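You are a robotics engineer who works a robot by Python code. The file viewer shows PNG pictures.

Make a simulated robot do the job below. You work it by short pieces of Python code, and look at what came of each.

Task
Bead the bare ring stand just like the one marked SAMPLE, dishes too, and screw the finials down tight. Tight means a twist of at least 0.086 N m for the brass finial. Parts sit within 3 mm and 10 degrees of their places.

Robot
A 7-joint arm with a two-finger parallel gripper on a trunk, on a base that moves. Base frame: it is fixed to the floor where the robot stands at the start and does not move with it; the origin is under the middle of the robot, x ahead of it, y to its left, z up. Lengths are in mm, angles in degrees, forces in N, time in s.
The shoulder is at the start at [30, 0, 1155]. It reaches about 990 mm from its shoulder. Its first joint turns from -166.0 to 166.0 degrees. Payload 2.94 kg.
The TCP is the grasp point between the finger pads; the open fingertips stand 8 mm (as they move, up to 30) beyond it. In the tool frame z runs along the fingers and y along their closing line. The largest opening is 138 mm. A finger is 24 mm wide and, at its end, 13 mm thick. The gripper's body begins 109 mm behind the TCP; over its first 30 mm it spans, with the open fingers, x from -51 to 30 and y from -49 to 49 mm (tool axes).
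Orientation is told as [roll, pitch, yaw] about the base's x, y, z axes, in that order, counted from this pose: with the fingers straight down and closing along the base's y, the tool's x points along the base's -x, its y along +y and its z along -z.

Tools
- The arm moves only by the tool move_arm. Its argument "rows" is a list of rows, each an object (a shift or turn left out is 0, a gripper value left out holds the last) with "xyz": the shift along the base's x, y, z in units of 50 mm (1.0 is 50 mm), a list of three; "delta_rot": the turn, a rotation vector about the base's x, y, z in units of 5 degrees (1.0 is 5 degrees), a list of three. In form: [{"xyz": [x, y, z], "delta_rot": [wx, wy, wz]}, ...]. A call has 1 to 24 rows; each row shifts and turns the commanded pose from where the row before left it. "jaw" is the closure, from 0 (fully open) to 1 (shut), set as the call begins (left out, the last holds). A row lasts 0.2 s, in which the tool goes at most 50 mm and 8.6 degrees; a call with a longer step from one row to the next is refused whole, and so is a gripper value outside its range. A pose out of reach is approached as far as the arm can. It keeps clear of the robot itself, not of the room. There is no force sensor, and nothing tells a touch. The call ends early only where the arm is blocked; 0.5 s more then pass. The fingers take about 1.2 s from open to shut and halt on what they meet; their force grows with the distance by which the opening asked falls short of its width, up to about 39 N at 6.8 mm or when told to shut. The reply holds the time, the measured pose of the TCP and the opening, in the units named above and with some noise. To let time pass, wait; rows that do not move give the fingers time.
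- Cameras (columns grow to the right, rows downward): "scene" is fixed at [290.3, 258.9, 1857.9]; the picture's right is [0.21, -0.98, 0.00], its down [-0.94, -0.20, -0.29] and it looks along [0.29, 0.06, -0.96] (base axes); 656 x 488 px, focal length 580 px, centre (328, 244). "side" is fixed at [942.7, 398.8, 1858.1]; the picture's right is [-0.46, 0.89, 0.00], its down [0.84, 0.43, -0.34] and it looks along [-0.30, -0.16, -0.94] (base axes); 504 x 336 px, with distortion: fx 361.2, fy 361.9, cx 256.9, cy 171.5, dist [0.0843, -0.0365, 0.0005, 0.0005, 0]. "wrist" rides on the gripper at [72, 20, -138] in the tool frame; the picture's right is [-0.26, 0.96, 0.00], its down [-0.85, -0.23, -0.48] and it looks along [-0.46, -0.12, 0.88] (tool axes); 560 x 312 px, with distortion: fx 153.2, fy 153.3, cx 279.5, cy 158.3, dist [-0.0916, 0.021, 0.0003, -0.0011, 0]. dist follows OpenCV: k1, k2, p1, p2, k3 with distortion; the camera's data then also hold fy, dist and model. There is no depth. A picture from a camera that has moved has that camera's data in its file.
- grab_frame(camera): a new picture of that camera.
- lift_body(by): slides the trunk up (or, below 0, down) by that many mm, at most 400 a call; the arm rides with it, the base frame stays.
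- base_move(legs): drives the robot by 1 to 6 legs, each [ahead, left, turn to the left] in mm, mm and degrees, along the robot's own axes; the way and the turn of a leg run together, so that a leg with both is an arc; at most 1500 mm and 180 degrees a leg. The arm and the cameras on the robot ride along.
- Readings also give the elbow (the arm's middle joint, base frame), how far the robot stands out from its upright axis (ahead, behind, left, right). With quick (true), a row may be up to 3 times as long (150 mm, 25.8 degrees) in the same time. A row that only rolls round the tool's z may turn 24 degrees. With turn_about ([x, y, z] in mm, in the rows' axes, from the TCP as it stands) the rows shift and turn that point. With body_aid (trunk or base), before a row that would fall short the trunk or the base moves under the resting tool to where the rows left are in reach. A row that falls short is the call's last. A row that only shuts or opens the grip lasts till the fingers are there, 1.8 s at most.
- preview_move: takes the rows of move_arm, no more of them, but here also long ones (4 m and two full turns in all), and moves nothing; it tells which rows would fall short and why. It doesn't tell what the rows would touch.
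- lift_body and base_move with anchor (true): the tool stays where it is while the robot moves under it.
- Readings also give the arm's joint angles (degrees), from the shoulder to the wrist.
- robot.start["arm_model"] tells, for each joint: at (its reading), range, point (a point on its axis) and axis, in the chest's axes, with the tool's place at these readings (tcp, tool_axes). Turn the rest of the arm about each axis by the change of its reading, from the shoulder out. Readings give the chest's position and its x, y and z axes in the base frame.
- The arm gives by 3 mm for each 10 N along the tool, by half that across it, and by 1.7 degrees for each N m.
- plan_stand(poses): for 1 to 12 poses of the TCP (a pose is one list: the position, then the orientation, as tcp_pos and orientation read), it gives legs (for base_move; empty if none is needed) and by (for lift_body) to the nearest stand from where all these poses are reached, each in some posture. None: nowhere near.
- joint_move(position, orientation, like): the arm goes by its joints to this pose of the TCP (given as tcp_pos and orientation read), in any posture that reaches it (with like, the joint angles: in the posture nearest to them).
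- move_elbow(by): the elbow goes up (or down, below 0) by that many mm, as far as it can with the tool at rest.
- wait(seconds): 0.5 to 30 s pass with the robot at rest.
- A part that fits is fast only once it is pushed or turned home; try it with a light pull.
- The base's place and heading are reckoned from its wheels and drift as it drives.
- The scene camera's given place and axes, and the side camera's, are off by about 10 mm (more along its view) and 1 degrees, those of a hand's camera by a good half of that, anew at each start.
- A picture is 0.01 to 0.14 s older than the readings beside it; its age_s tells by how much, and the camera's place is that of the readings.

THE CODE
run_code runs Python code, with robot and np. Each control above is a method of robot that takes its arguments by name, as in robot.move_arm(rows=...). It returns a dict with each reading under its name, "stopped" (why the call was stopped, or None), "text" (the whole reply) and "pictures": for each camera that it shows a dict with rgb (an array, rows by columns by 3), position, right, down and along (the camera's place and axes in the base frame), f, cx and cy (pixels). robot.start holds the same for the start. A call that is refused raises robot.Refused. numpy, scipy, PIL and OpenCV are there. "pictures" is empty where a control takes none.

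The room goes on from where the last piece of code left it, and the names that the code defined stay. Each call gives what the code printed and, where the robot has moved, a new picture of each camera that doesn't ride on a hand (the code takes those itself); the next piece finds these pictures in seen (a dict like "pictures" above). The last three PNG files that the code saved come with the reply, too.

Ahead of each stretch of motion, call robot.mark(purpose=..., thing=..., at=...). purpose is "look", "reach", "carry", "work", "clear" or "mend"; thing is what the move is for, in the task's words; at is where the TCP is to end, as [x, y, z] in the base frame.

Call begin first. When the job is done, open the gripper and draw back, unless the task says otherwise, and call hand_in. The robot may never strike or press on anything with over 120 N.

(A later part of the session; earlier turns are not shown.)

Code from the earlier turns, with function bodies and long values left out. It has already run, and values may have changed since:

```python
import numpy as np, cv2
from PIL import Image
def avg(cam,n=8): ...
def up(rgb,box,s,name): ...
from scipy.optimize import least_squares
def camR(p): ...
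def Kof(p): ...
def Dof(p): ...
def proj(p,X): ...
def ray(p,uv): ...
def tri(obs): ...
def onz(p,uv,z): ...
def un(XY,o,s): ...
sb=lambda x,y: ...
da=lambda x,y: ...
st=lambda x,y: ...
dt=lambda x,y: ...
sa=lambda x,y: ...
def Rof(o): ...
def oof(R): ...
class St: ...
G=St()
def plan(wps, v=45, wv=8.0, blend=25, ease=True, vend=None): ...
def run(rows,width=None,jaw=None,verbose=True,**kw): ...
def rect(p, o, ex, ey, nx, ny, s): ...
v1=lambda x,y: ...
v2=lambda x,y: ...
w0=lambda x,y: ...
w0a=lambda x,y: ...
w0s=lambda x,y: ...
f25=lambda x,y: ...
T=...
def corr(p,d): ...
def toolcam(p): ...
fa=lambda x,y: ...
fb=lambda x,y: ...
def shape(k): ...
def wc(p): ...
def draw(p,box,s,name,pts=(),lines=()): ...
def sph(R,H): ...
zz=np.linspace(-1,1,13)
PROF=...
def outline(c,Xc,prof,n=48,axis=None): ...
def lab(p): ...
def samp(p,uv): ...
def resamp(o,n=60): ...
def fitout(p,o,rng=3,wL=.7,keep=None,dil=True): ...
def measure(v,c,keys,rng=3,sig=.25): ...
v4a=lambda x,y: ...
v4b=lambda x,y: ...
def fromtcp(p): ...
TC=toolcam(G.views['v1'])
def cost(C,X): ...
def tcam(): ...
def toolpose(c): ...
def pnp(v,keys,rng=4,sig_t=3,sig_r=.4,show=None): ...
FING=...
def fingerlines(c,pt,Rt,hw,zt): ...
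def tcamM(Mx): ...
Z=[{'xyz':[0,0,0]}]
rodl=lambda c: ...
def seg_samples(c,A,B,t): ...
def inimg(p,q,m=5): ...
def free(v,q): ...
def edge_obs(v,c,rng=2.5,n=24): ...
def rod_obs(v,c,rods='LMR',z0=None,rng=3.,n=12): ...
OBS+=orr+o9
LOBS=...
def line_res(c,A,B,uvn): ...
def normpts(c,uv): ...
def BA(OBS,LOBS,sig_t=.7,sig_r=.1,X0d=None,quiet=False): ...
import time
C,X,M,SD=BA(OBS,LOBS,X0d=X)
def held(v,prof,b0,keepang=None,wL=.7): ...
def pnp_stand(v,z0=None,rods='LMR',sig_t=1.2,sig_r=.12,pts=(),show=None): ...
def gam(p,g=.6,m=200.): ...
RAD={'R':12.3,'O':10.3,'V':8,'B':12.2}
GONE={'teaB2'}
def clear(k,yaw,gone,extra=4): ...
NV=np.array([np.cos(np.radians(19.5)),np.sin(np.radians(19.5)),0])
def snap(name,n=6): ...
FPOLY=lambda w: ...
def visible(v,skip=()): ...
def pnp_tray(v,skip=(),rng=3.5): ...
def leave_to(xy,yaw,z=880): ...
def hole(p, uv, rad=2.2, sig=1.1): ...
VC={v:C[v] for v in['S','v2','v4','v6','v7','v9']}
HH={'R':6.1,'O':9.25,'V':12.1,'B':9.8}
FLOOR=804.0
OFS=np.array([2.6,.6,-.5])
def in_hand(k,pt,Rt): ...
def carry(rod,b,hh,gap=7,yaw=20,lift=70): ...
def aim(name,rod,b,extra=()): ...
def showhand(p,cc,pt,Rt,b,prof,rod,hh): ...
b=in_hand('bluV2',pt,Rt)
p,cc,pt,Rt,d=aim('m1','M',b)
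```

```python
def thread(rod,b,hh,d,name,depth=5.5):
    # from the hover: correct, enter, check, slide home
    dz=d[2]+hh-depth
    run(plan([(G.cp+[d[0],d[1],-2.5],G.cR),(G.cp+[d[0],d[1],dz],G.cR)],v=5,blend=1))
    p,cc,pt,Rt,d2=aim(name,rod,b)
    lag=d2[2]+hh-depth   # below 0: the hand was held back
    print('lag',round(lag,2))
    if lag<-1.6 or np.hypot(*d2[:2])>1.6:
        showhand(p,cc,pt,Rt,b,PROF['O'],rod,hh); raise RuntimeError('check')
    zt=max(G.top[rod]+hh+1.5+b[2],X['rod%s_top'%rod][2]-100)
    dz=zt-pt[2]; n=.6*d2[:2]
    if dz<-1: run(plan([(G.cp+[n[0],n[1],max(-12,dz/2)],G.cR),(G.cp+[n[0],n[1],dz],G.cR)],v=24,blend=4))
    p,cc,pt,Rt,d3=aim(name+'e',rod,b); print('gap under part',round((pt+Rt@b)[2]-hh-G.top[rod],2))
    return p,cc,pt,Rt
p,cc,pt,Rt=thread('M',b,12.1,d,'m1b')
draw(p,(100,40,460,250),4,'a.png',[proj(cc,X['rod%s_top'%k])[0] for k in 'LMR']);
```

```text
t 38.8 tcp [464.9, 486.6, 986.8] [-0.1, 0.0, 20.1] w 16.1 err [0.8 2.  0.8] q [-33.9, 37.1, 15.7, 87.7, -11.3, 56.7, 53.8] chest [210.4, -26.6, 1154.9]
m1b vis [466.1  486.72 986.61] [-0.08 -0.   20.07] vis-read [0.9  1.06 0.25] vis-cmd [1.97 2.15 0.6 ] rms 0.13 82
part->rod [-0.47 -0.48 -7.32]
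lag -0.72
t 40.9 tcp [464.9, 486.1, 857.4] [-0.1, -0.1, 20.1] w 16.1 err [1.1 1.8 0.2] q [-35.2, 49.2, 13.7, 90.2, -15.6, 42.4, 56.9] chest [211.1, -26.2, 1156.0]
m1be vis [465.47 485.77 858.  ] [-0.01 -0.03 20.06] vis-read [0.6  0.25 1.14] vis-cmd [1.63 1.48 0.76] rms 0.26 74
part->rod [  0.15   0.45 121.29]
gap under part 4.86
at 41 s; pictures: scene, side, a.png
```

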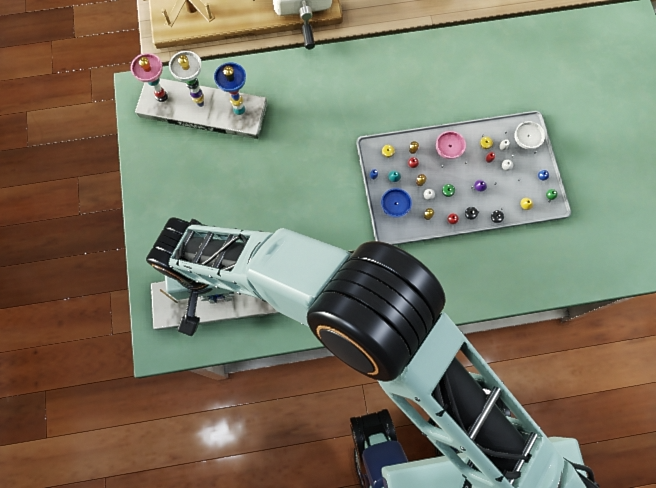

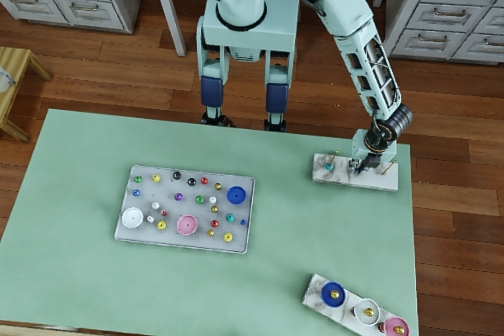

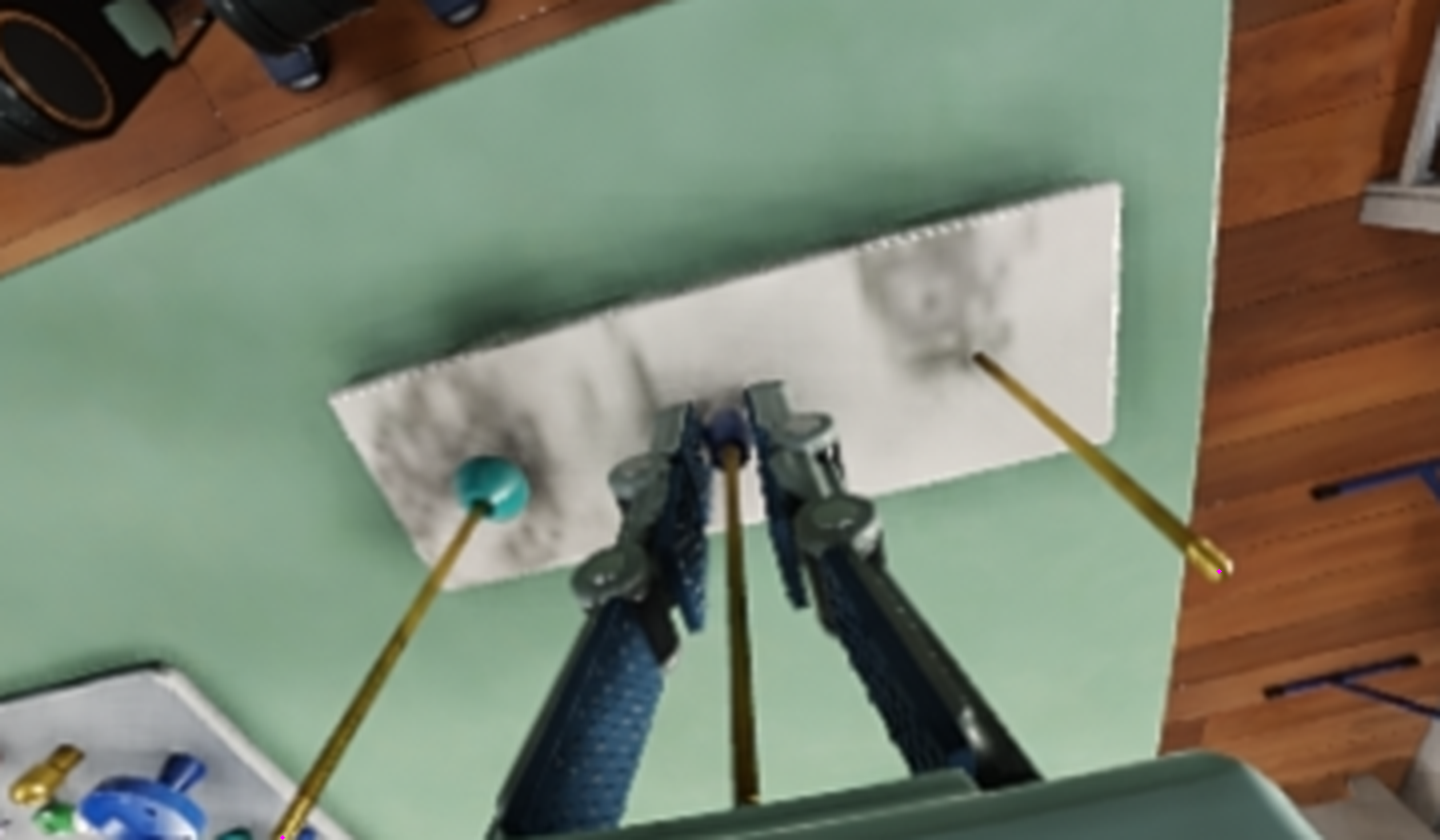

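```python
NAMES={'yel':'yellow','red':'red','blu':'blue','tea':'teal','whi':'white','grn':'green','blk':'black','pur':'purple'}; SH={'R':'disc','O':'round','V':'oval','B':'bicone'}
nm=lambda k:'%s %s bead'%(NAMES[k[:3]],SH[k[3]]); DIA={'R':24.3,'O':20.2,'V':16.1,'B':24.3}
def release(k,rod,w):
    robot.mark(purpose='clear',thing=nm(k),at=G.cp.round().tolist())
    run(Z,width=w); G.top[rod]+=2*HH[shape(k)]
def fetch(k,yaw,w,zg,shift=0,w_leave=None):
    G.n+=1; n=str(G.n)
    robot.mark(purpose='reach',thing=nm(k),at=[round(X[k][0]),round(X[k][1]),zg])
    ex=np.array([np.cos(np.radians(yaw)),np.sin(np.radians(yaw)),0]); tg=X[k]+shift*ex
    run(leave_to(tg,yaw),width=w_leave or w)
    p=snap('h'+n); cc,pt,Rt=pnp_tray('h'+n)
    d=tg-(pt+Rt@[0,-.2,25]); d[2]=zg-pt[2]
    if np.hypot(*d[:2])>4: raise RuntimeError('far off')
    x,s=fitout(p,outline(cc,X[k],PROF[shape(k)]),2.5); print('target px off',x.round(2))
    if np.hypot(*x[:2])>1.5: draw(p,(170,40,470,220),5,'a.png',[],p['L']+[outline(cc,X[k],PROF[shape(k)])]); raise RuntimeError('bead moved')
    run(plan([(G.cp+[d[0],d[1],-12],G.cR),(G.cp+d,G.cR)],v=16,blend=5),width=w)
    p=snap('g'+n); cc,pt,Rt=pnp_tray('g'+n,[k])
    if pt[2]>zg+1.8: draw(gam(p),(245,115,320,180),12,'a.png'); raise RuntimeError('held back')
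    return grip(k)
def grip(k):
    n=str(G.n); r=run(Z,width=DIA[shape(k)]-4)
    p=snap('c'+n,8); cc,pt,Rt=pnp_tray('c'+n,[k]); b=in_hand(k,pt,Rt); GONE.add(k)
    u=proj(tcam(),b-[0,0,HH[shape(k)]-1.4])[0]; o=outline(tcam(),b,PROF[shape(k)]*[1,-1])
    ims=[draw(gam(G.views['h'+n],.8,240),(210,70,360,205),4,None)]+[draw(gam(G.views[v],.7,230),(260,125,305,170),12,None,[u],[o] if v[0]=='c' else []) for v in('g'+n,'c'+n)]
    Image.fromarray(np.hstack(ims)).save('b.png')
    if abs(r['width']-DIA[shape(k)])>1.2: raise RuntimeError('width')
    return b
release('bluV2','M',32)
b=fetch('yelR1',60,33,837)
```

```text
t 41.4 tcp [464.8, 486.0, 857.3] [-0.1, 0.0, 20.2] w 32.1 err [1.  1.7 0.1] q [-35.2, 49.2, 13.8, 90.2, -15.7, 42.4, 56.9] chest [211.1, -26.2, 1156.0]
t 44.6 tcp [814.2, 242.1, 879.7] [0.3, 0.1, 60.0] w 33.3 err [ 1.   2.2 -0.9] q [9.3, 59.6, 22.9, 66.7, -23.1, 58.2, -23.3] chest [210.7, -26.1, 1157.7]
h3 vis [815.05 240.35 879.7 ] [ 0.11  0.15 59.84] vis-cmd [ 1.9   0.45 -0.9 ] med 0.4 max 1.2 8
target px off [-0.16  0.73  0.02]
t 45.7 tcp [813.7, 242.9, 837.7] [0.3, 0.1, 60.0] w 33.3 err [ 0.7  2.4 -0.2] q [8.5, 63.5, 21.7, 66.2, -23.8, 54.7, -22.9] chest [210.7, -26.1, 1157.7]
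g3 vis [814.27 241.2  839.34] [-0.04  0.15 59.9 ] vis-cmd [1.32 0.72 1.44] med 0.48 max 1.2 6
Traceback (most recent call last):
  File "code43", line 30, in <module>
    b=fetch('yelR1',60,33,837)
  File "code43", line 19, in fetch
    if pt[2]>zg+1.8: draw(gam(p),(245,115,320,180),12,'a.png'); raise RuntimeError('held back')
                                                                ^^^^^^^^^^^^^^^^^^^^^^^^^^^^^^^
RuntimeError: held back
at 46 s; pictures: scene, side, a.png
```

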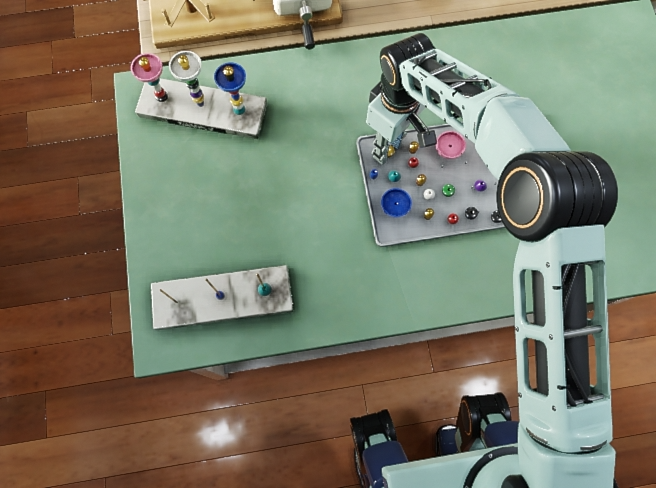

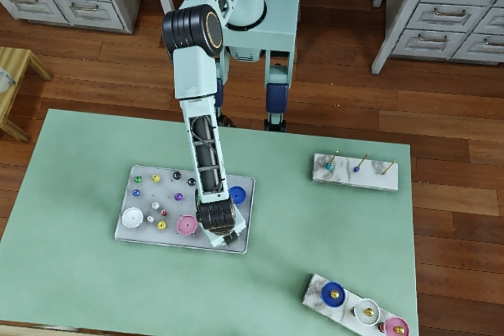

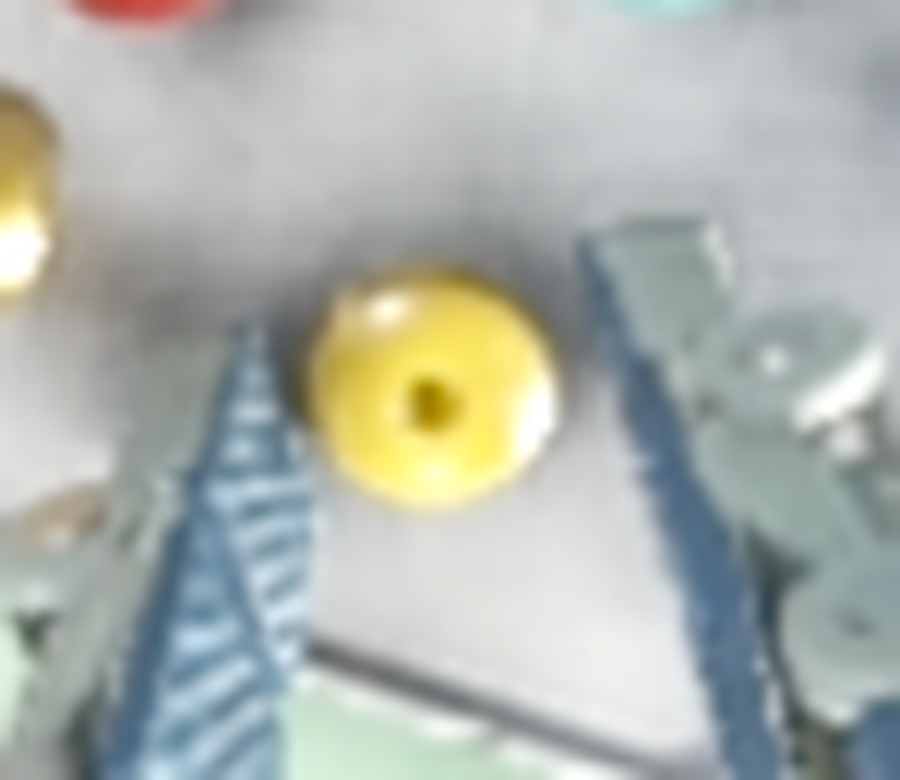

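```python
HZ={'R':3.7,'O':7.9,'V':10.0,'B':9.6}
PROF['O']=sph(10.1,9.25); PROF['R']=np.c_[6.1+6.05*np.cos(zz*np.pi/2),6.1*np.sin(zz*np.pi/2)]; PROF['B']=np.array([[4.7,-9.8],[12.1,-1],[12.1,1],[4.7,9.8]])
ALLC={v:C[v] for v in ['S','D','v1','v2','v4','v7','v9']}; ALLC.update({v:G.views[v]['cc'] for v in['h2','g2','h3','g3']})
gone_at={'S':set(),'D':set(),'v1':set(),'v2':set(),'v4':set(),'v7':set(),'v9':set(),'h2':{'teaB2'},'g2':{'teaB2'},'h3':{'teaB2','bluV2'},'g3':{'teaB2','bluV2'}}
def tray_obs(v,c,ks):
    oo,L=measure(v,c,ks,1.5,.3); out=list(oo)
    if v not in('D','v1','v2'):
        for o in oo:
            k=o[1]; u=proj(c,X[k]+[0,0,HZ[shape(k)]])[0]+(o[2]-proj(c,X[k])[0]); h,s=hole(G.views[v],u,1.6,.8 if v=='S' else 1.1)
            if s>.08 and k[:3]!='blk': out.append((v,'^'+k,h,.3))
    return out,L
NEW=[]; keepG=set(GONE); G.views['v4']['width']=36
for v,c in ALLC.items():
    if v in('S','D','v1','v2'): ks=[o[1] for o in OBS if o[0]==v and shape(o[1])]
    else:
        GONE.clear(); GONE.update(gone_at[v]); ks=visible(v)+({'v4':['teaB2','whiO2','whiV'],'v7':['teaB2','whiO2','whiV'],'h2':['bluV2'],'g2':['bluV2'],'h3':['yelR1'],'g3':['yelR1']}.get(v,[])); ks=list(set(ks))
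    oo,L=tray_obs(v,c,ks); NEW+=oo
    if v in('h3','g3'): draw(G.views[v],(0,0,420,240),3.6,'a.png' if v=='h3' else 'b.png',[o[2] for o in oo if o[1][0]=='^'],L)
    if v in('v7','v9','h2','g2','h3','g3'):
        for k in('hBlue','hPink','hWhite'):
            u=proj(c,X[k])[0]
            if inimg(G.views[v],u[None])[0] and cv2.pointPolygonTest(FPOLY(30),(float(u[0]),float(u[1])),True)<-3: NEW.append((v,k,hole(G.views[v],u,2.5,1.2)[0],.3))
GONE.clear(); GONE.update(keepG)
OBS=[o for o in OBS if o[0]!='v6' and not(shape(o[1]) and o[0] in ALLC)]+NEW
for v in ['r2','r4','m1']: LOBS+=G.views[v]['lobs']
for v in ['r5','m1be']: LOBS+=[o for o in G.views[v]['lobs'] if o[1][0][0]=='c' or np.linalg.norm(o[2]-[280,100])<110]
r5=lambda x,y:np.array(un((x,y),(220,40),5)); r4=lambda x,y:np.array(un((x,y),(220,50),5.5)); me=lambda x,y:np.array(un((x,y),(100,40),4))
OBS+=[('r5','rodR_top',r5(327,938),.6),('r5','rodM_top',r5(1114,875),.8),('r4','rodR_top',r4(345,652),.4),('r4','rodM_top',r4(848,576),.5),('r4','rodL_top',r4(1174,403),.5),('m1be','rodL_top',me(1221,570),.6)]
import inspect
def BA(OBS,LOBS,sig_t=.7,sig_r=.1,X0d=None,quiet=False):
    vs=sorted({o[0] for o in OBS}|{o[0] for o in LOBS}); ks=sorted({o[1].lstrip('^') for o in OBS}); fk=list(FING); ix={k:i for i,k in enumerate(ks)}
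    X0=np.array([X0d[k] for k in ks]); N0=13
    st_=lambda v:[12]*3+[1]*3 if v in('S','D') else [5]*3+[.4]*3 if v=='w0' else [sig_t*(2 if v in('v1','v2','v3','v4','v6') or 'read' not in G.views[v] else 1)]*3+[sig_r]*3
    def cam(x,i):
        v=vs[i]; d=x[N0+6*i:N0+6+6*i]; p=G.views[v]; q=corr(p,d if v in('S','D') else d+x[:6])
        if v not in('S','D'): q['cx']=p['cx']+x[6]; q['cy']=p['cy']+x[7]
        return q
    sg=np.r_[5,5,8,[.6]*3,.3,.3,2.5,[1.5]*4,np.concatenate([st_(v) for v in vs]),np.concatenate([FING[k]['sig'] for k in fk])]
    nf=len(sg)-3*len(fk); by={}; lb={}
    for v in vs:
        oo=[o for o in OBS if o[0]==v]
        if oo: by[v]=([ix[o[1].lstrip('^')] for o in oo],np.array([o[2] for o in oo]),np.array([o[3] for o in oo]),np.array(['ROVB'.index(o[1][4]) if o[1][0]=='^' else 4 for o in oo]))
        oo=[o for o in LOBS if o[0]==v]
        if oo: lb[v]=([ix[o[1][0]] for o in oo],[ix[o[1][1]] for o in oo],normpts(G.views[v],[o[2] for o in oo]),np.array([o[3] for o in oo]))
    bi=[i for i,k in enumerate(ks) if shape(k)]; bh=np.array([HH[shape(ks[i])] for i in bi])
    grp=[[ix[k] for k in g] for g in [['c1','c2','c3','c4','sc1','sc2','rodL_bot','rodM_bot','rodR_bot'],['hBlue','hPink','hWhite'],['fin1','fin2','fin3']]]
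    def pres(x,c,v,X):
        i,uv,s,h=by[v]; hz=np.r_[np.array([HZ[a] for a in 'ROVB'])+x[9:13],0]; return proj(c,X[i]+hz[h][:,None]*[0,0,1])-uv
    def lres(x,c,v,X): a,b,n,s=lb[v]; return line_res(c,X[a],X[b],n-(0 if v in('S','D') else x[6:8]/153.2))
    def f(x):
        X=x[len(sg):].reshape(-1,3); r=[]
        for i,v in enumerate(vs):
            c=cam(x,i)
            if v in by: r.append((pres(x,c,v,X)/by[v][2][:,None]).ravel())
            if v in lb: r.append(lres(x,c,v,X)/lb[v][3])
        r.append(x[:len(sg)]/sg)
        t=corr(TC,x[:6]); t['cx']=t['cx']+x[6]; t['cy']=t['cy']+x[7]
        for j,k in enumerate(fk):
            g=np.array(FING[k]['prior'])+x[nf+3*j:nf+3*j+3]+[0,x[8],0]; ob=FING[k]['obs']
            r.append(((proj(t,[g*[a,b,1] for a,b,_ in ob])-np.array([o[2] for o in ob]))/.5).ravel())
        for g in grp: r.append((X[g,2]-X[g,2].mean())/.15)
        fl=X[bi,2]-bh; r.append((fl-fl.mean())/.2)
        for s in 'LMR': r.append((X[ix['rod%s_top'%s],:2]-X[ix['rod%s_bot'%s],:2])/.1)
        c1,c2,c3,c4=[X[ix[k],:2] for k in('c1','c2','c3','c4')]
        r.append((c1+c3-c2-c4)/.2); r.append([(np.linalg.norm(c1-c3)-np.linalg.norm(c2-c4))/.2])
        r.append((X[ix['rodL_bot'],:2]+X[ix['rodR_bot'],:2]-2*X[ix['rodM_bot'],:2])/.3)
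        return np.concatenate(r)
    s=least_squares(f,np.r_[np.zeros(len(sg)),X0.ravel()],loss='soft_l1',f_scale=1.5,ftol=2e-4,x_scale='jac')
    sd=np.sqrt(np.diag(np.linalg.inv(s.jac.T@s.jac))); XX=s.x[len(sg):].reshape(-1,3)
    C={v:cam(s.x,i) for i,v in enumerate(vs)}
    print('cost',round(s.cost,1),'mount',s.x[:N0],sd[:9],'floor',np.mean(XX[bi,2]-bh))
    for j,k in enumerate(fk): print(k,FING[k]['prior']+s.x[nf+3*j:nf+3*j+3]+[0,s.x[8],0],end='; ')
    print()
    if not quiet:
        for i,v in enumerate(vs): print(v,s.x[N0+6*i:N0+6+6*i],'rms',np.sqrt(np.mean(pres(s.x,C[v],v,XX)**2)).round(2) if v in by else '',np.sqrt(np.mean(lres(s.x,C[v],v,XX)**2)).round(2) if v in lb else '')
    return C,dict(zip(ks,XX)),s.x[:8],s.x[9:13],np.mean(XX[bi,2]-bh)
t0=time.time(); Cn,Xn,Mn,dHZ,FLn=BA(OBS,LOBS,X0d=X); print(time.time()-t0)
for k in Xn: print(k,(Xn[k]-X[k]).round(1),end='; ')
```

```text
cost 287.7 mount [-3.48  -1.357 -5.205  0.597 -0.007 -0.497 -0.037 -0.327  0.524  0.651  0.415  0.511  0.327] [0.259 0.459 1.337 0.085 0.063 0.068 0.185 0.265 0.424] floor 803.2097153947019
o_tip [11.47  69.396  7.733]; o_back [ 11.215  70.331 -25.185]; o_back2 [ 11.533  71.826 -64.225]; w36 [10.78  18.545 29.682]; 
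D [ 1.291  4.883 12.495 -0.557 -0.032  0.091] rms 0.23 0.14
S [ 3.157 -9.093  8.9    0.539 -0.301 -0.456] rms 0.28 0.29
g2 [-0.013 -0.102  0.11   0.023 -0.033  0.032] rms 0.21 
g3 [ 0.388  0.028 -0.675 -0.024  0.087 -0.009] rms 0.31 
h2 [-0.236 -0.14  -0.207 -0.031 -0.005  0.01 ] rms 0.23 
h3 [-0.537 -0.565  0.236  0.009  0.046  0.019] rms 0.28 
m1 [ 0.637  0.012 -0.029  0.001 -0.032  0.009] rms  0.12
m1be [ 0.35   0.366 -0.726 -0.027 -0.06  -0.067] rms 0.4 0.28
r1 [ 0.822 -0.321  0.011 -0.026  0.021  0.122] rms 0.22 0.15
r2 [-1.479  0.06   1.019  0.015  0.056  0.071] rms  0.12
r4 [-0.302  0.028  0.362 -0.018  0.033  0.048] rms 0.25 0.14
r5 [-0.327  0.641  1.383 -0.016  0.021  0.037] rms 0.38 0.28
v1 [ 0.658  0.451  1.523  0.042 -0.071 -0.008] rms 0.45 0.18
v2 [ 0.245  1.29  -0.138  0.014 -0.08  -0.022] rms 0.42 
v3 [ 0.573  0.917 -0.755  0.005  0.003  0.027] rms 0.51 
v4 [0.206 0.123 0.363 0.101 0.019 0.005] rms 0.2 
v7 [-0.567 -1.287  1.188  0.024  0.022 -0.073] rms 0.26 
v9 [-0.459 -0.071  0.03  -0.03  -0.035 -0.021] rms 0.22 
w0 [-1.089 -3.504  1.059  0.027 -0.152 -0.001] rms 0.33 0.2
27.1515896320343
blkR1 [-0.3  0.1 -0.7]; blkR2 [-0.3 -0.3 -0.7]; bluO [ 0.1 -0.2 -0.8]; bluV1 [-0.7 -0.3 -1. ]; bluV2 [-0.1  0.1 -0.8]; c1 [-0.8  0.5 -0.1]; c2 [-0.7  0.2 -0.2]; c3 [-0.8  0.1 -0.2]; c4 [-1.   0.4 -0.1]; fin1 [ 0.   0.1 -0.4]; fin2 [-0.1  0.  -0.4]; fin3 [-0.2 -0.1 -0.4]; fin_b [-0.2  0.5  0. ]; fin_p [-0.2  0.7  0. ]; fin_w [-0.2  0.6  0. ]; grnO [ 0.1 -0.4 -0.8]; grnR [-0.1 -0.7 -0.3]; hBlue [ 0.   0.3 -0.8]; hPink [ 0.4  0.6 -0.9]; hWhite [ 0.4 -0.4 -0.8]; purB [-0.   0.1  0.1]; redO1 [-0.1  0.2 -0.6]; redO2 [-0.3  0.2 -0.7]; redV [-0.8 -0.  -0.7]; rodL_bot [-0.9  0.4 -0.2]; rodL_top [-0.9  0.4 -0.3]; rodM_bot [-0.8  0.2 -0.1]; rodM_top [-0.8  0.2 -0.1]; rodR_bot [-0.8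  0.1 -0.1]; rodR_top [-0.8  0.1 -0.1]; sc1 [-0.1  0.5 -0.2]; sc2 [-0.2  0.5 -0.1]; teaB1 [-0.4  0.3  0.2]; teaB2 [ 0.4 -0.4  0. ]; whiO1 [-0.3 -0.4 -1. ]; whiO2 [-0.2 -0.1 -0.8]; whiV [ 0.3 -0.4 -0.8]; yelB [-0.1 -0.3 -0. ]; yelR1 [ 0.3  0.4 -0.6]; yelR2 [-0.4  0.7 -0.8];
at 46 s; pictures: a.png, b.png
```

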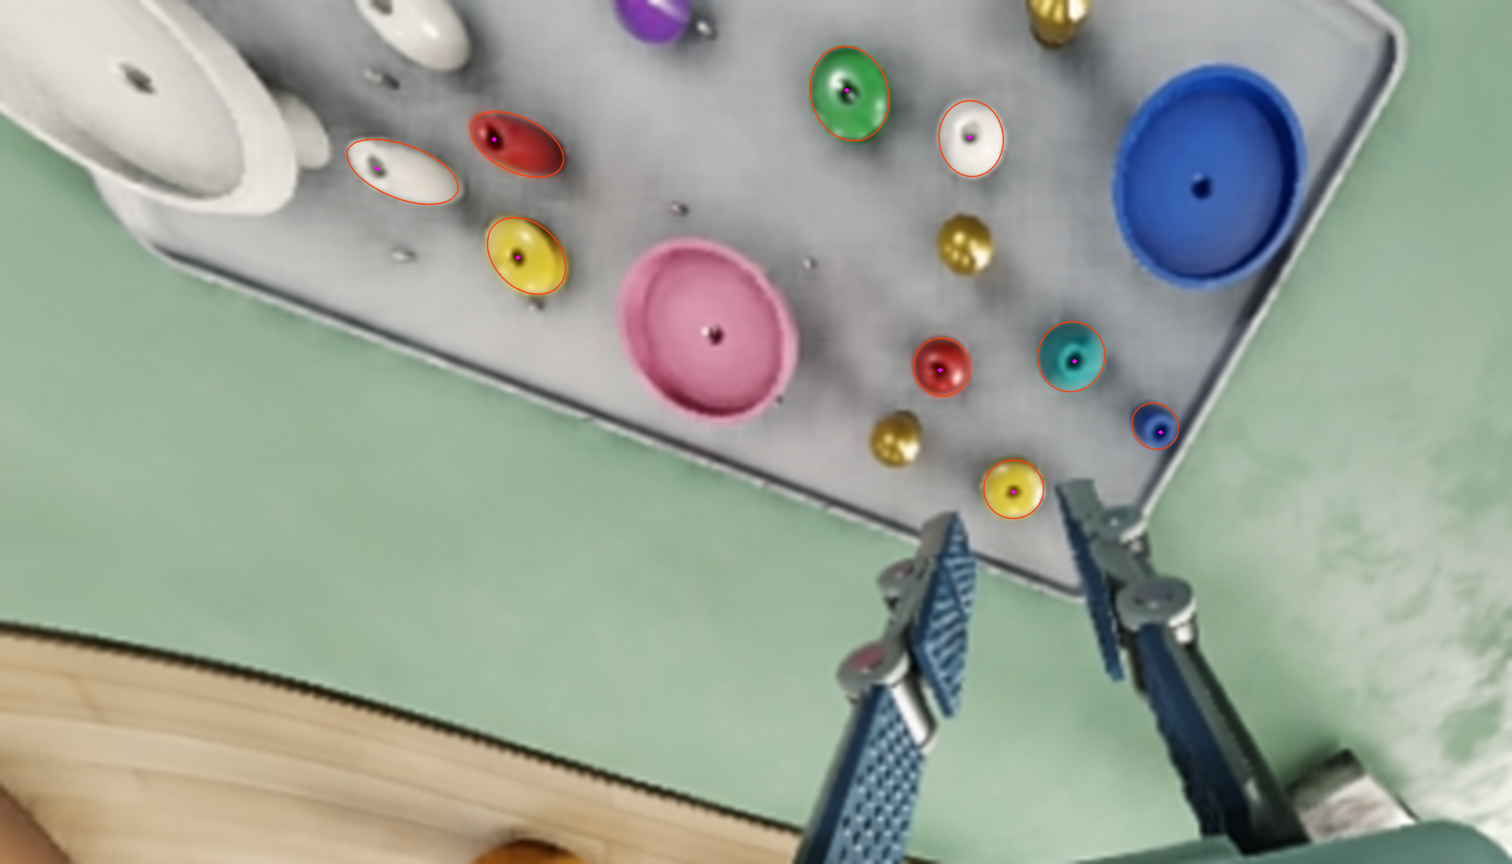

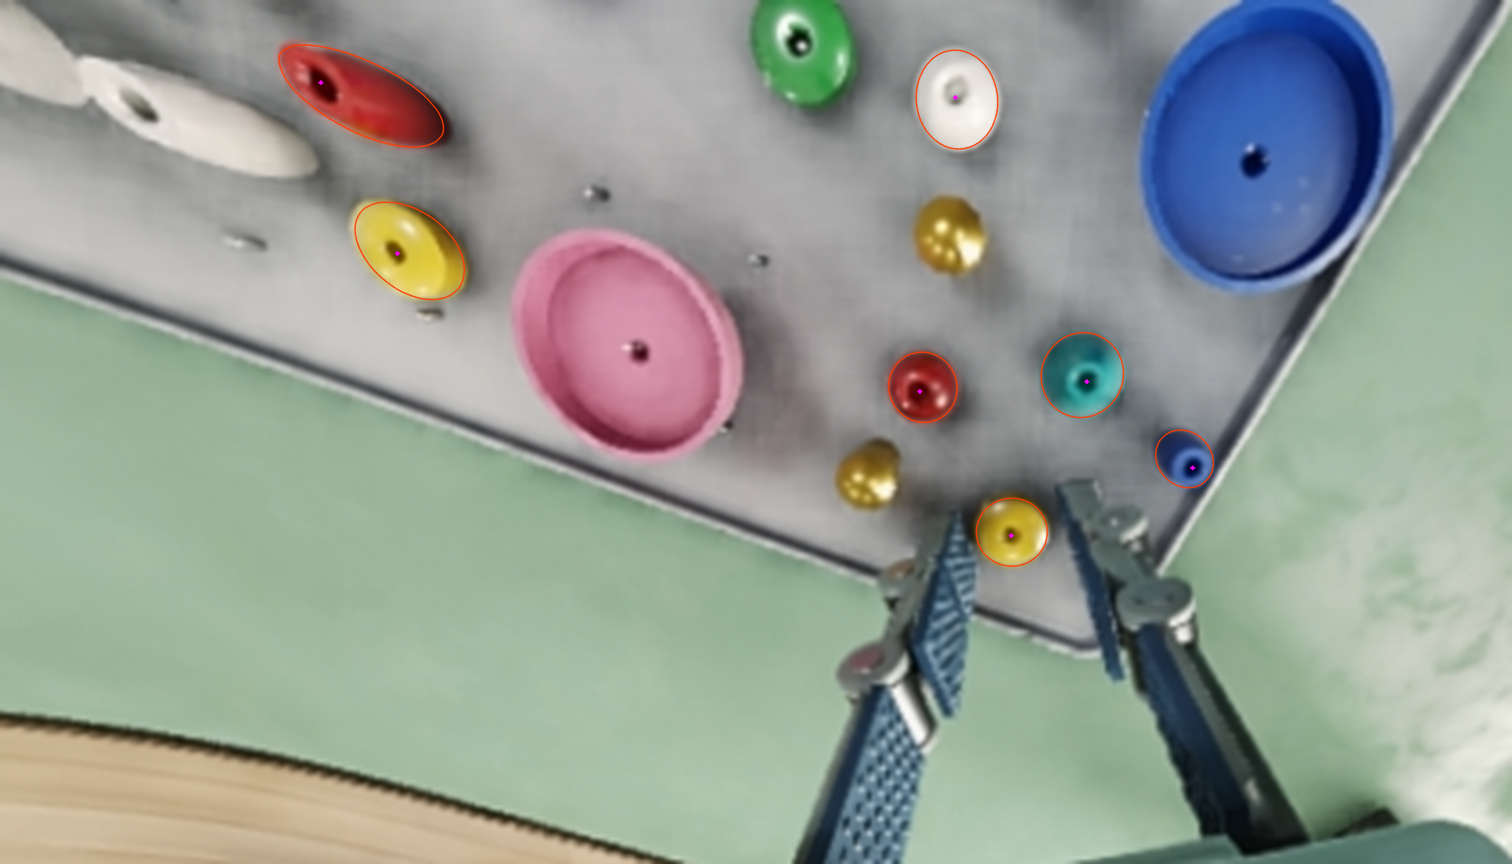

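```python
C,X,M,FLOOR=Cn,Xn,Mn,FLn
for a,dd in zip('ROVB',dHZ): HZ[a]+=dd
G.top={'L':819.5,'M':819.5+24.2,'R':819.5+19.6}; OFS=np.array([1.3,1.3,-.2])
def pnp_tray(v,skip=(),rng=3.5):
    p=G.views[v]; c=wc(p); ks=visible(v,skip); cc=c
    for it in range(2):
        if it==0: oo,L=measure(v,c,ks,rng)
        else:
            oo,L=tray_obs(v,cc,ks)
            for k in('hBlue','hPink','hWhite'):
                u=proj(cc,X[k])[0]
                if k not in GONE and k not in skip and (X[k]-cc['position'])@cc['along']>60 and inimg(p,u[None],8)[0] and cv2.pointPolygonTest(FPOLY(p['width']),(float(u[0]),float(u[1])),True)<-3: oo.append((v,k,hole(p,u,2.,1.2)[0],.3))
        P=np.array([X[o[1].lstrip('^')]+[0,0,HZ[o[1][4]] if o[1][0]=='^' else 0] for o in oo]); uv=np.array([o[2] for o in oo]); sg=np.array([o[3] for o in oo])
        f=lambda d:np.r_[((proj(corr(c,d),P)-uv)/sg[:,None]).ravel(),d[:3]/1.3,d[3:]/.1]
        s=least_squares(f,np.zeros(6),loss='soft_l1',f_scale=1.2); cc=corr(c,s.x)
    pt,Rt=toolpose(cc); e=np.linalg.norm(proj(cc,P)-uv,axis=1)
    print(v,'vis',pt.round(2),oof(Rt).round(2),'vis-cmd',(pt-p['cmd']).round(2),'med',np.median(e).round(2),'max',e.max().round(1),len(oo))
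    p['cc']=cc; p['obs']=[o for o,x in zip(oo,e) if x<.9]; p['L']=L
    return cc,pt,Rt
def in_hand(k,pt,Rt):
    n=str(G.n); s=shape(k); t=tcam(); b=Rt.T@(X[k]-pt); out=[]
    for v in('g'+n,'c'+n):
        u=proj(t,b-[0,0,HZ[s]])[0]; h,sc=hole(G.views[v],u,1.6); out.append((onz(t,h,b[2]-HZ[s])[:2].round(2),round(sc,2)))
    print('in hand: map',b.round(2),'hole open/closed',out)
    if out[0][1]>.08 and abs(out[0][0][0]-b[0])<1.2: b[0]=.6*b[0]+.4*out[0][0][0]
    b[1]=-.2; return b
for v in['h3','g3']: cc,pt,Rt=pnp_tray(v)
print('tips under middle by',X['yelR1'][2]-(pt[2]-29.7))
if X['yelR1'][2]-(pt[2]-29.7)>.3: b=grip('yelR1')
```

```text
h3 vis [814.69 240.45 879.54] [ 0.14  0.13 59.92] vis-cmd [ 1.54  0.56 -1.06] med 0.2 max 1.0 19
g3 vis [813.96 241.48 838.05] [ 0.15  0.07 59.95] vis-cmd [1.01 1.   0.15] med 0.3 max 0.7 14
tips under middle by 0.8903230585926849
t 46.6 tcp [813.7, 243.0, 837.7] [0.3, 0.1, 60.0] w 24.8 err [ 0.7  2.5 -0.2] q [8.5, 63.5, 21.7, 66.2, -23.8, 54.7, -22.9] chest [210.7, -26.1, 1157.7]
c3 vis [813.89 241.61 838.28] [ 0.19  0.06 59.99] vis-cmd [0.94 1.13 0.37] med 0.32 max 0.9 14
in hand: map [-0.39 -1.45 29.03] hole open/closed [(array([-0.28, -1.6 ]), np.float64(0.34)), (array([-0.66, -0.33]), np.float64(0.26))]
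at 47 s; pictures: scene, side, b.png
```

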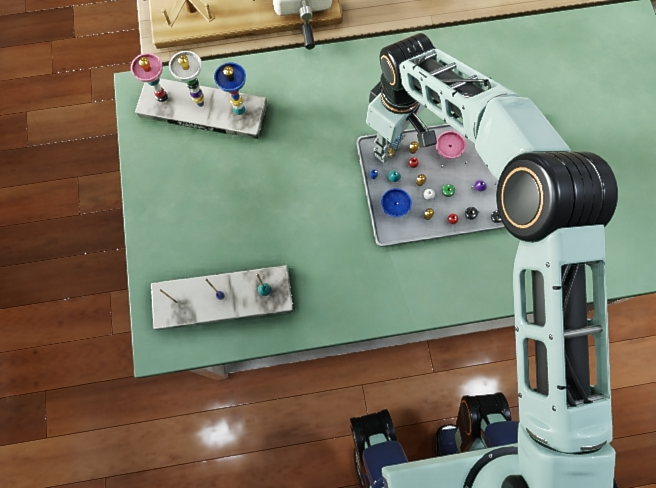

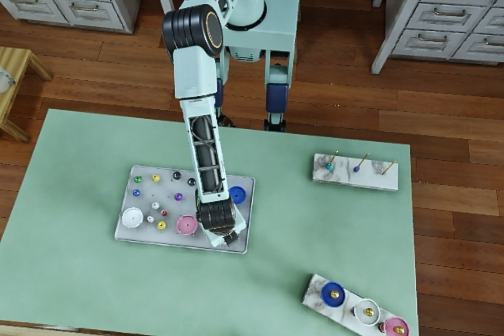

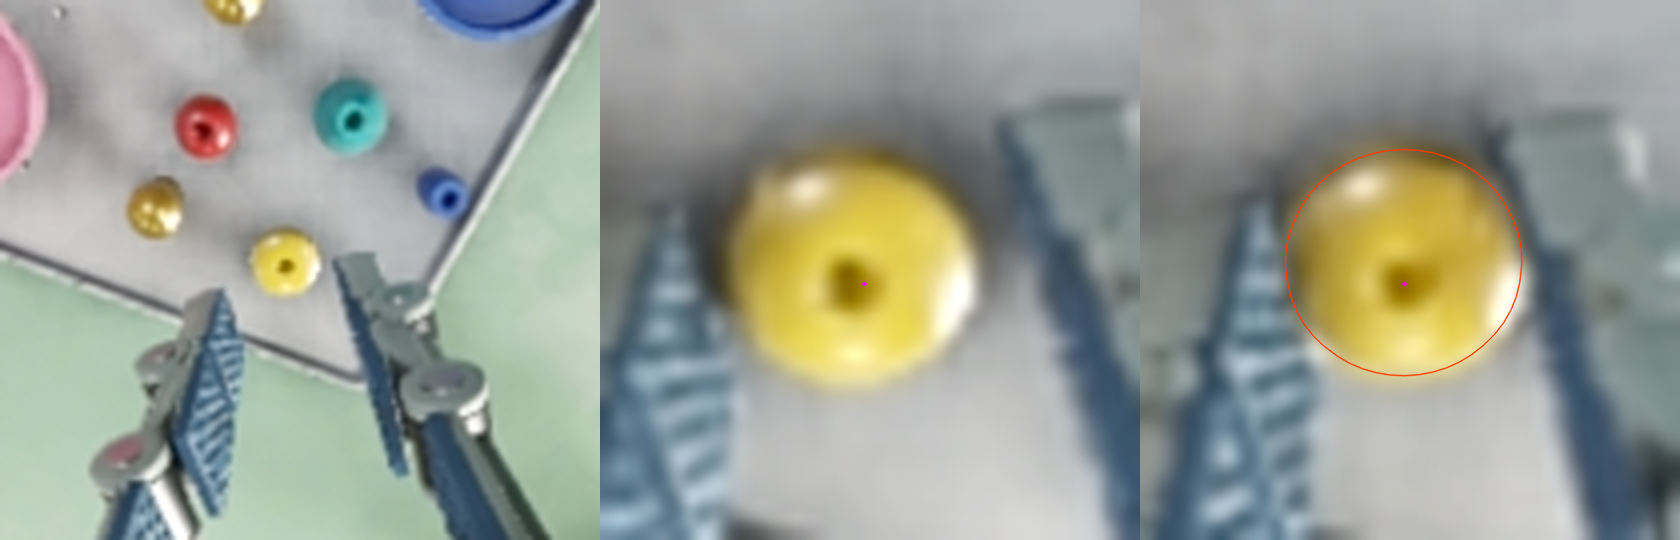

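```python
def place(k,rod,b):
    n=str(G.n); s=shape(k); hh=HH[s]
    robot.mark(purpose='carry',thing=nm(k),at=[round(X['rod%s_top'%rod][0]),round(X['rod%s_top'%rod][1]),round(G.top[rod]+hh+b[2])])
    carry(rod,b,hh)
    p,cc,pt,Rt,d=aim('a'+n,rod,b); showhand(p,cc,pt,Rt,b,PROF[s],rod,hh)
    t=tcam(); h,sc=hole(p,proj(t,b-[0,0,HZ[s]])[0],2.2); hb=onz(t,h,b[2]-HZ[s]); print('hole in hand',hb[:2].round(2),round(sc,2))
    if abs(G.r['width']-DIA[s])>1.2 or np.hypot(*d[:2])>4.5 or (sc>.15 and np.hypot(*(hb-b)[:2])>2.0): raise RuntimeError('look')
    return finish(k,rod,b,d)
def finish(k,rod,b,d):
    p,cc,pt,Rt=thread(rod,b,HH[shape(k)],d,'t'+str(G.n))
    draw(p,(100,40,460,250),4,'c.png',[proj(cc,X['rod%s_top'%k])[0] for k in 'LMR'])
place('yelR1','M',b)
```

```text
t 49.9 tcp [463.1, 486.7, 1003.8] [0.1, -0.1, 20.0] w 24.8 err [-0.6  1.5  3.7] q [-32.2, 36.2, 18.3, 87.1, -12.4, 58.6, 54.7] chest [211.8, -26.5, 1155.4]
a3 vis [ 464.03  487.04 1001.02] [ 0.16 -0.04 20.03] vis-read [-0.15  0.79  0.56] vis-cmd [0.36 1.84 0.96] rms 0.13 86
part->rod [  0.95  -0.62 -14.26]
hole in hand [-0.77 -0.5 ] 0.6
t 51.0 tcp [465.5, 486.4, 986.8] [0.3, -0.1, 20.0] w 24.8 err [0.9 1.8 0.4] q [-32.3, 37.2, 17.9, 87.9, -12.8, 56.8, 54.8] chest [211.9, -26.4, 1155.4]
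t3 vis [465.3  486.55 987.13] [ 0.17 -0.04 20.08] vis-read [-0.53  0.88  1.01] vis-cmd [0.69 1.96 0.73] rms 0.13 82
part->rod [-0.32 -0.13 -0.37]
lag 0.23
t 52.8 tcp [464.2, 485.6, 879.9] [0.3, -0.1, 20.0] w 24.8 err [-0.2  1.1  0.3] q [-33.4, 47.0, 16.2, 90.4, -16.7, 44.8, 57.6] chest [211.9, -26.5, 1155.0]
t3e vis [465.   486.21 879.88] [ 0.22 -0.02 20.  ] vis-read [-0.29  0.54  0.6 ] vis-cmd [0.58 1.71 0.28] rms 0.22 73
part->rod [ -0.01   0.18 106.88]
gap under part 1.06
at 53 s; pictures: scene, side, a.png, c.png
```

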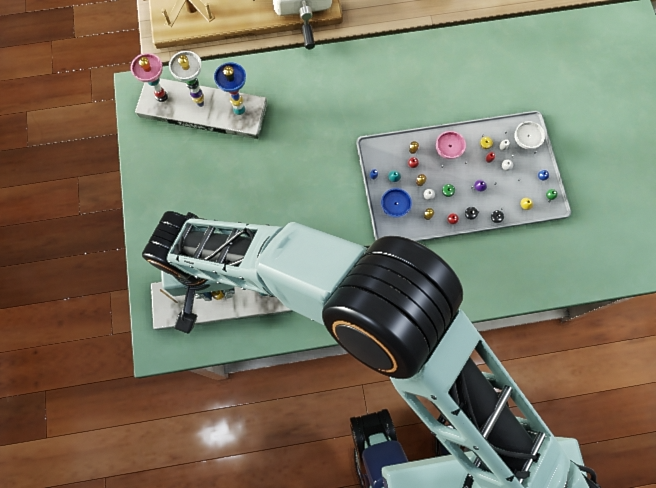

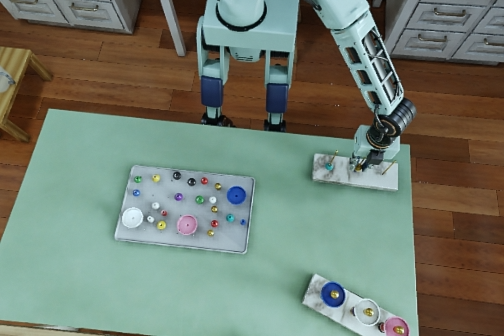

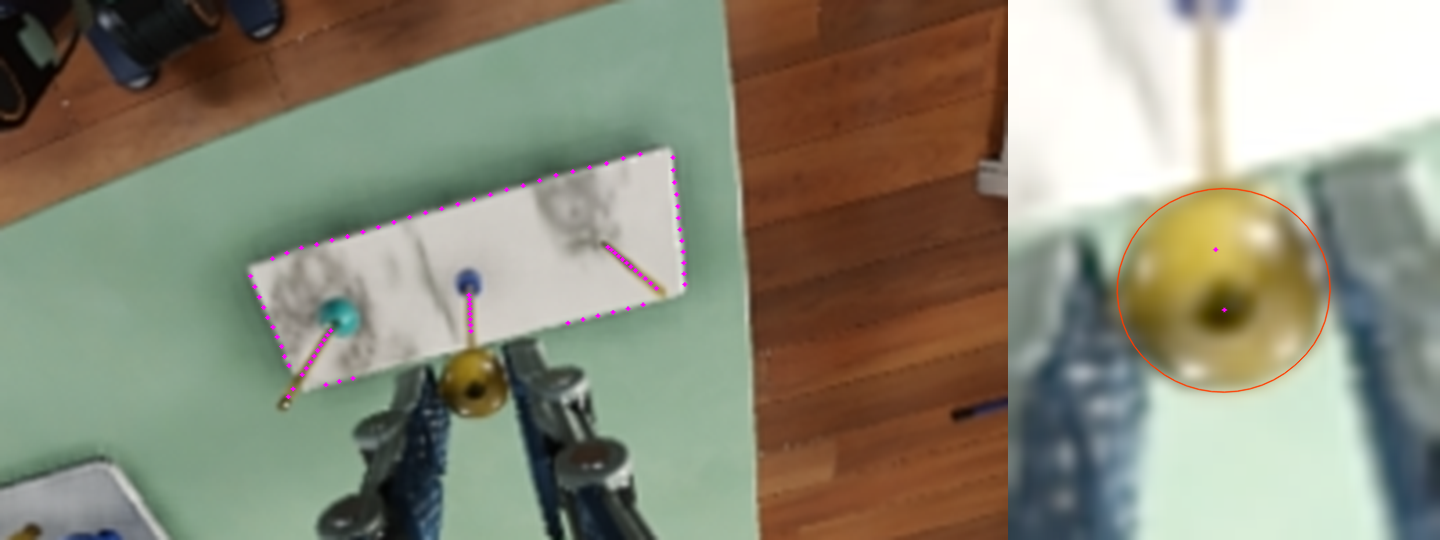

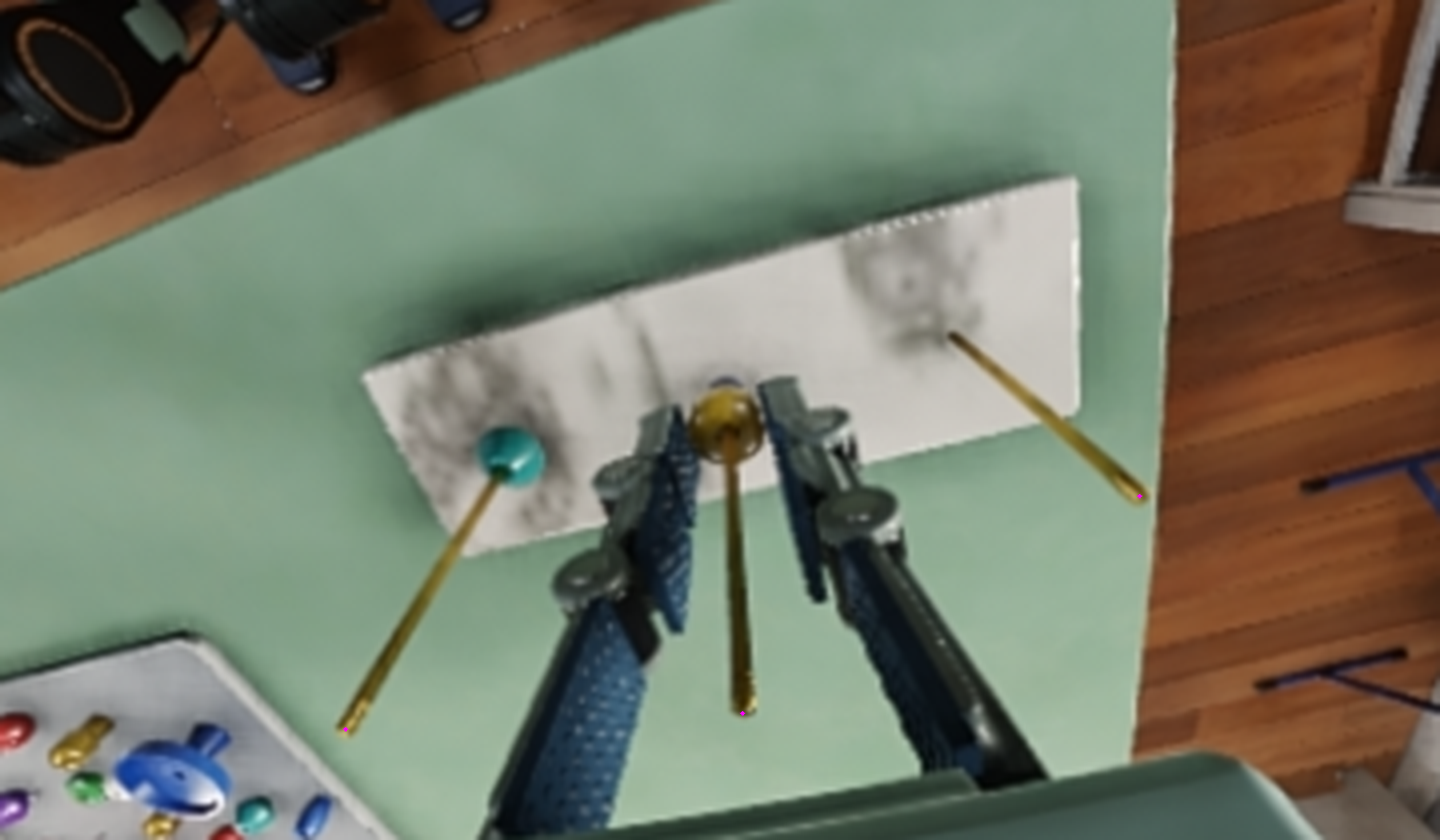

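```python
SPK=[onz(C['S'],st(*xy),805) for xy in [(690,180),(805,162),(839,279),(953,262),(605,314),(486,331),(637,437),(752,420),(870,403),(1022,505),(784,545),(667,560)]]
trayc=[onz(C['S'],st(*xy),808) for xy in [(72,192),(968,65),(1115,572),(172,718)]]
rim=np.concatenate([np.linspace(trayc[i],trayc[(i+1)%4],200) for i in range(4)])[:,:2]
def clear(k,yaw,gone,extra=4,shift=0):
    rr=RAD[shape(k)] if shape(k) else 28 if k[0]=='h' else 9
    a=np.radians(yaw); ex=np.array([np.cos(a),np.sin(a)]); ey=np.array([-np.sin(a),np.cos(a)]); c=X[k][:2]+shift*ex; hy=rr+extra+13; out=[]
    def dist(d,hx,hy): return np.hypot(max(abs(d@ex)-hx,0),max(abs(d@ey)-hy,0))
    for j in T:
        if j==k or j in gone: continue
        rj=RAD[shape(j)] if shape(j) else 28.5 if j[0]=='h' else 9
        tall=j[0] in 'hf' and k[0] not in 'hf'
        out.append((dist(X[j][:2]-c,12+(1 if tall else 0),hy+(3 if tall else 0))-rj,j))
    sp=min(np.hypot(max(abs((s[:2]-c)@ex)-12,0),max(abs((s[:2]-c)@ey)-hy,rr-1-abs((s[:2]-c)@ey),0))-2 for s in SPK)
    return min(out)[0],min(dist(d,12,hy) for d in rim-c),sp
SEQ=['purB','blkR2','whiO2','redO1','whiV','yelR2','teaB1','bluV1','whiO1','blkR1','redO2','grnO']
g=set(GONE)
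for k in SEQ:
    print(k,' | '.join('%d: %.0f,%.0f,%.0f'%((y,)+tuple(np.minimum(clear(k,y,g),15))) for y in range(-70,111,10) if clear(k,y,g)[0]>0)); g.add(k)
```

```text
purB -70: 15,15,8 | -60: 15,15,6 | -50: 15,15,4 | -40: 15,15,1 | -30: 15,15,-0 | -20: 15,15,-2 | -10: 15,15,-2 | 0: 15,15,-2 | 10: 15,15,-2 | 20: 15,15,-2 | 30: 15,15,-2 | 40: 15,15,-2 | 50: 15,15,-2 | 60: 15,15,-1 | 70: 15,15,1 | 80: 15,15,3 | 90: 15,15,6 | 100: 15,15,8 | 110: 15,15,8
blkR2 -70: 15,0,-0 | -60: 15,0,2 | -50: 15,0,4 | -40: 11,0,6 | -30: 7,0,2 | -20: 6,0,3 | -10: 7,0,4 | 0: 8,0,4 | 10: 8,0,3 | 20: 6,4,1 | 30: 6,0,-2 | 40: 8,0,-2 | 50: 12,0,-2 | 60: 15,0,-2 | 70: 15,0,-2 | 80: 15,0,-2 | 90: 15,0,-2 | 100: 15,0,-2 | 110: 15,0,-0
whiO2 -70: 6,15,4 | -60: 5,15,6 | -50: 2,15,8 | -20: 0,15,6 | -10: 0,15,7 | 30: 4,15,3 | 40: 6,15,-1 | 50: 7,15,-2 | 60: 9,15,-2 | 70: 6,15,-2 | 80: 4,15,-2 | 90: 5,15,-2 | 100: 6,15,1 | 110: 6,15,4
redO1 -30: 0,15,15 | -20: 4,15,15 | -10: 6,15,15 | 0: 7,15,15 | 10: 8,15,15 | 20: 5,15,15 | 30: 6,15,15 | 40: 4,15,15 | 50: 1,15,15
whiV -70: 4,15,1 | -60: 4,15,-2 | -50: 2,15,-2 | 100: 2,15,5 | 110: 4,15,1
yelR2 -30: 3,15,-2 | -20: 7,15,-2 | -10: 11,15,1 | 0: 13,15,4 | 10: 14,15,7 | 20: 15,15,9 | 30: 14,15,9 | 40: 12,15,6 | 50: 10,15,3 | 60: 6,15,0 | 70: 2,15,-2
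teaB1 -70: 2,15,15 | -50: 1,15,15 | -40: 3,15,15 | -30: 5,15,15 | -20: 1,15,15 | -10: 1,15,15 | 0: 3,15,15 | 10: 3,15,15 | 20: 2,15,15 | 30: 1,15,15 | 40: 3,15,15 | 50: 7,15,15 | 60: 4,15,15 | 70: 1,15,15 | 90: 1,15,15 | 100: 2,15,15 | 110: 2,15,15
bluV1 -70: 15,1,15 | -60: 15,0,15 | -50: 15,0,15 | -40: 15,0,15 | -30: 15,0,15 | -20: 15,0,15 | -10: 15,0,15 | 0: 15,0,15 | 10: 15,0,15 | 20: 15,0,15 | 30: 15,0,15 | 40: 15,0,15 | 50: 15,0,15 | 60: 15,0,15 | 70: 15,0,15 | 80: 15,0,15 | 90: 15,0,15 | 100: 15,0,15 | 110: 15,1,15
whiO1 30: 0,15,15 | 70: 1,15,15 | 80: 2,15,15
blkR1 -70: 15,2,9 | -60: 15,1,8 | -50: 15,0,6 | -40: 14,0,3 | -30: 12,2,1 | -20: 8,4,-2 | -10: 3,7,-2 | 70: 2,2,-1 | 80: 7,1,1 | 90: 11,0,3 | 100: 14,1,6 | 110: 15,2,9
redO2 -70: 15,0,15 | -60: 15,0,15 | -50: 15,0,15 | -40: 10,0,15 | -30: 6,0,15 | -20: 5,0,15 | -10: 6,1,15 | 0: 7,4,15 | 10: 7,8,15 | 20: 5,13,15 | 30: 5,9,15 | 40: 8,5,15 | 50: 12,1,15 | 60: 15,0,15 | 70: 15,0,15 | 80: 15,0,15 | 90: 15,0,15 | 100: 15,0,15 | 110: 15,0,15
grnO -70: 4,10,-2 | -60: 4,6,-2 | -50: 3,2,-1 | -40: 1,0,1 | -30: 2,0,2 | -20: 6,0,4 | -10: 10,0,6 | 0: 12,0,7 | 10: 12,0,5 | 20: 13,0,3 | 30: 14,0,1 | 40: 14,0,-0 | 50: 12,0,-2 | 60: 12,0,-2 | 70: 9,0,-2 | 80: 4,0,-2 | 90: 2,1,-2 | 100: 2,5,-2 | 110: 4,10,-2
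at 53 s; pictures: none, as the robot has not moved
```

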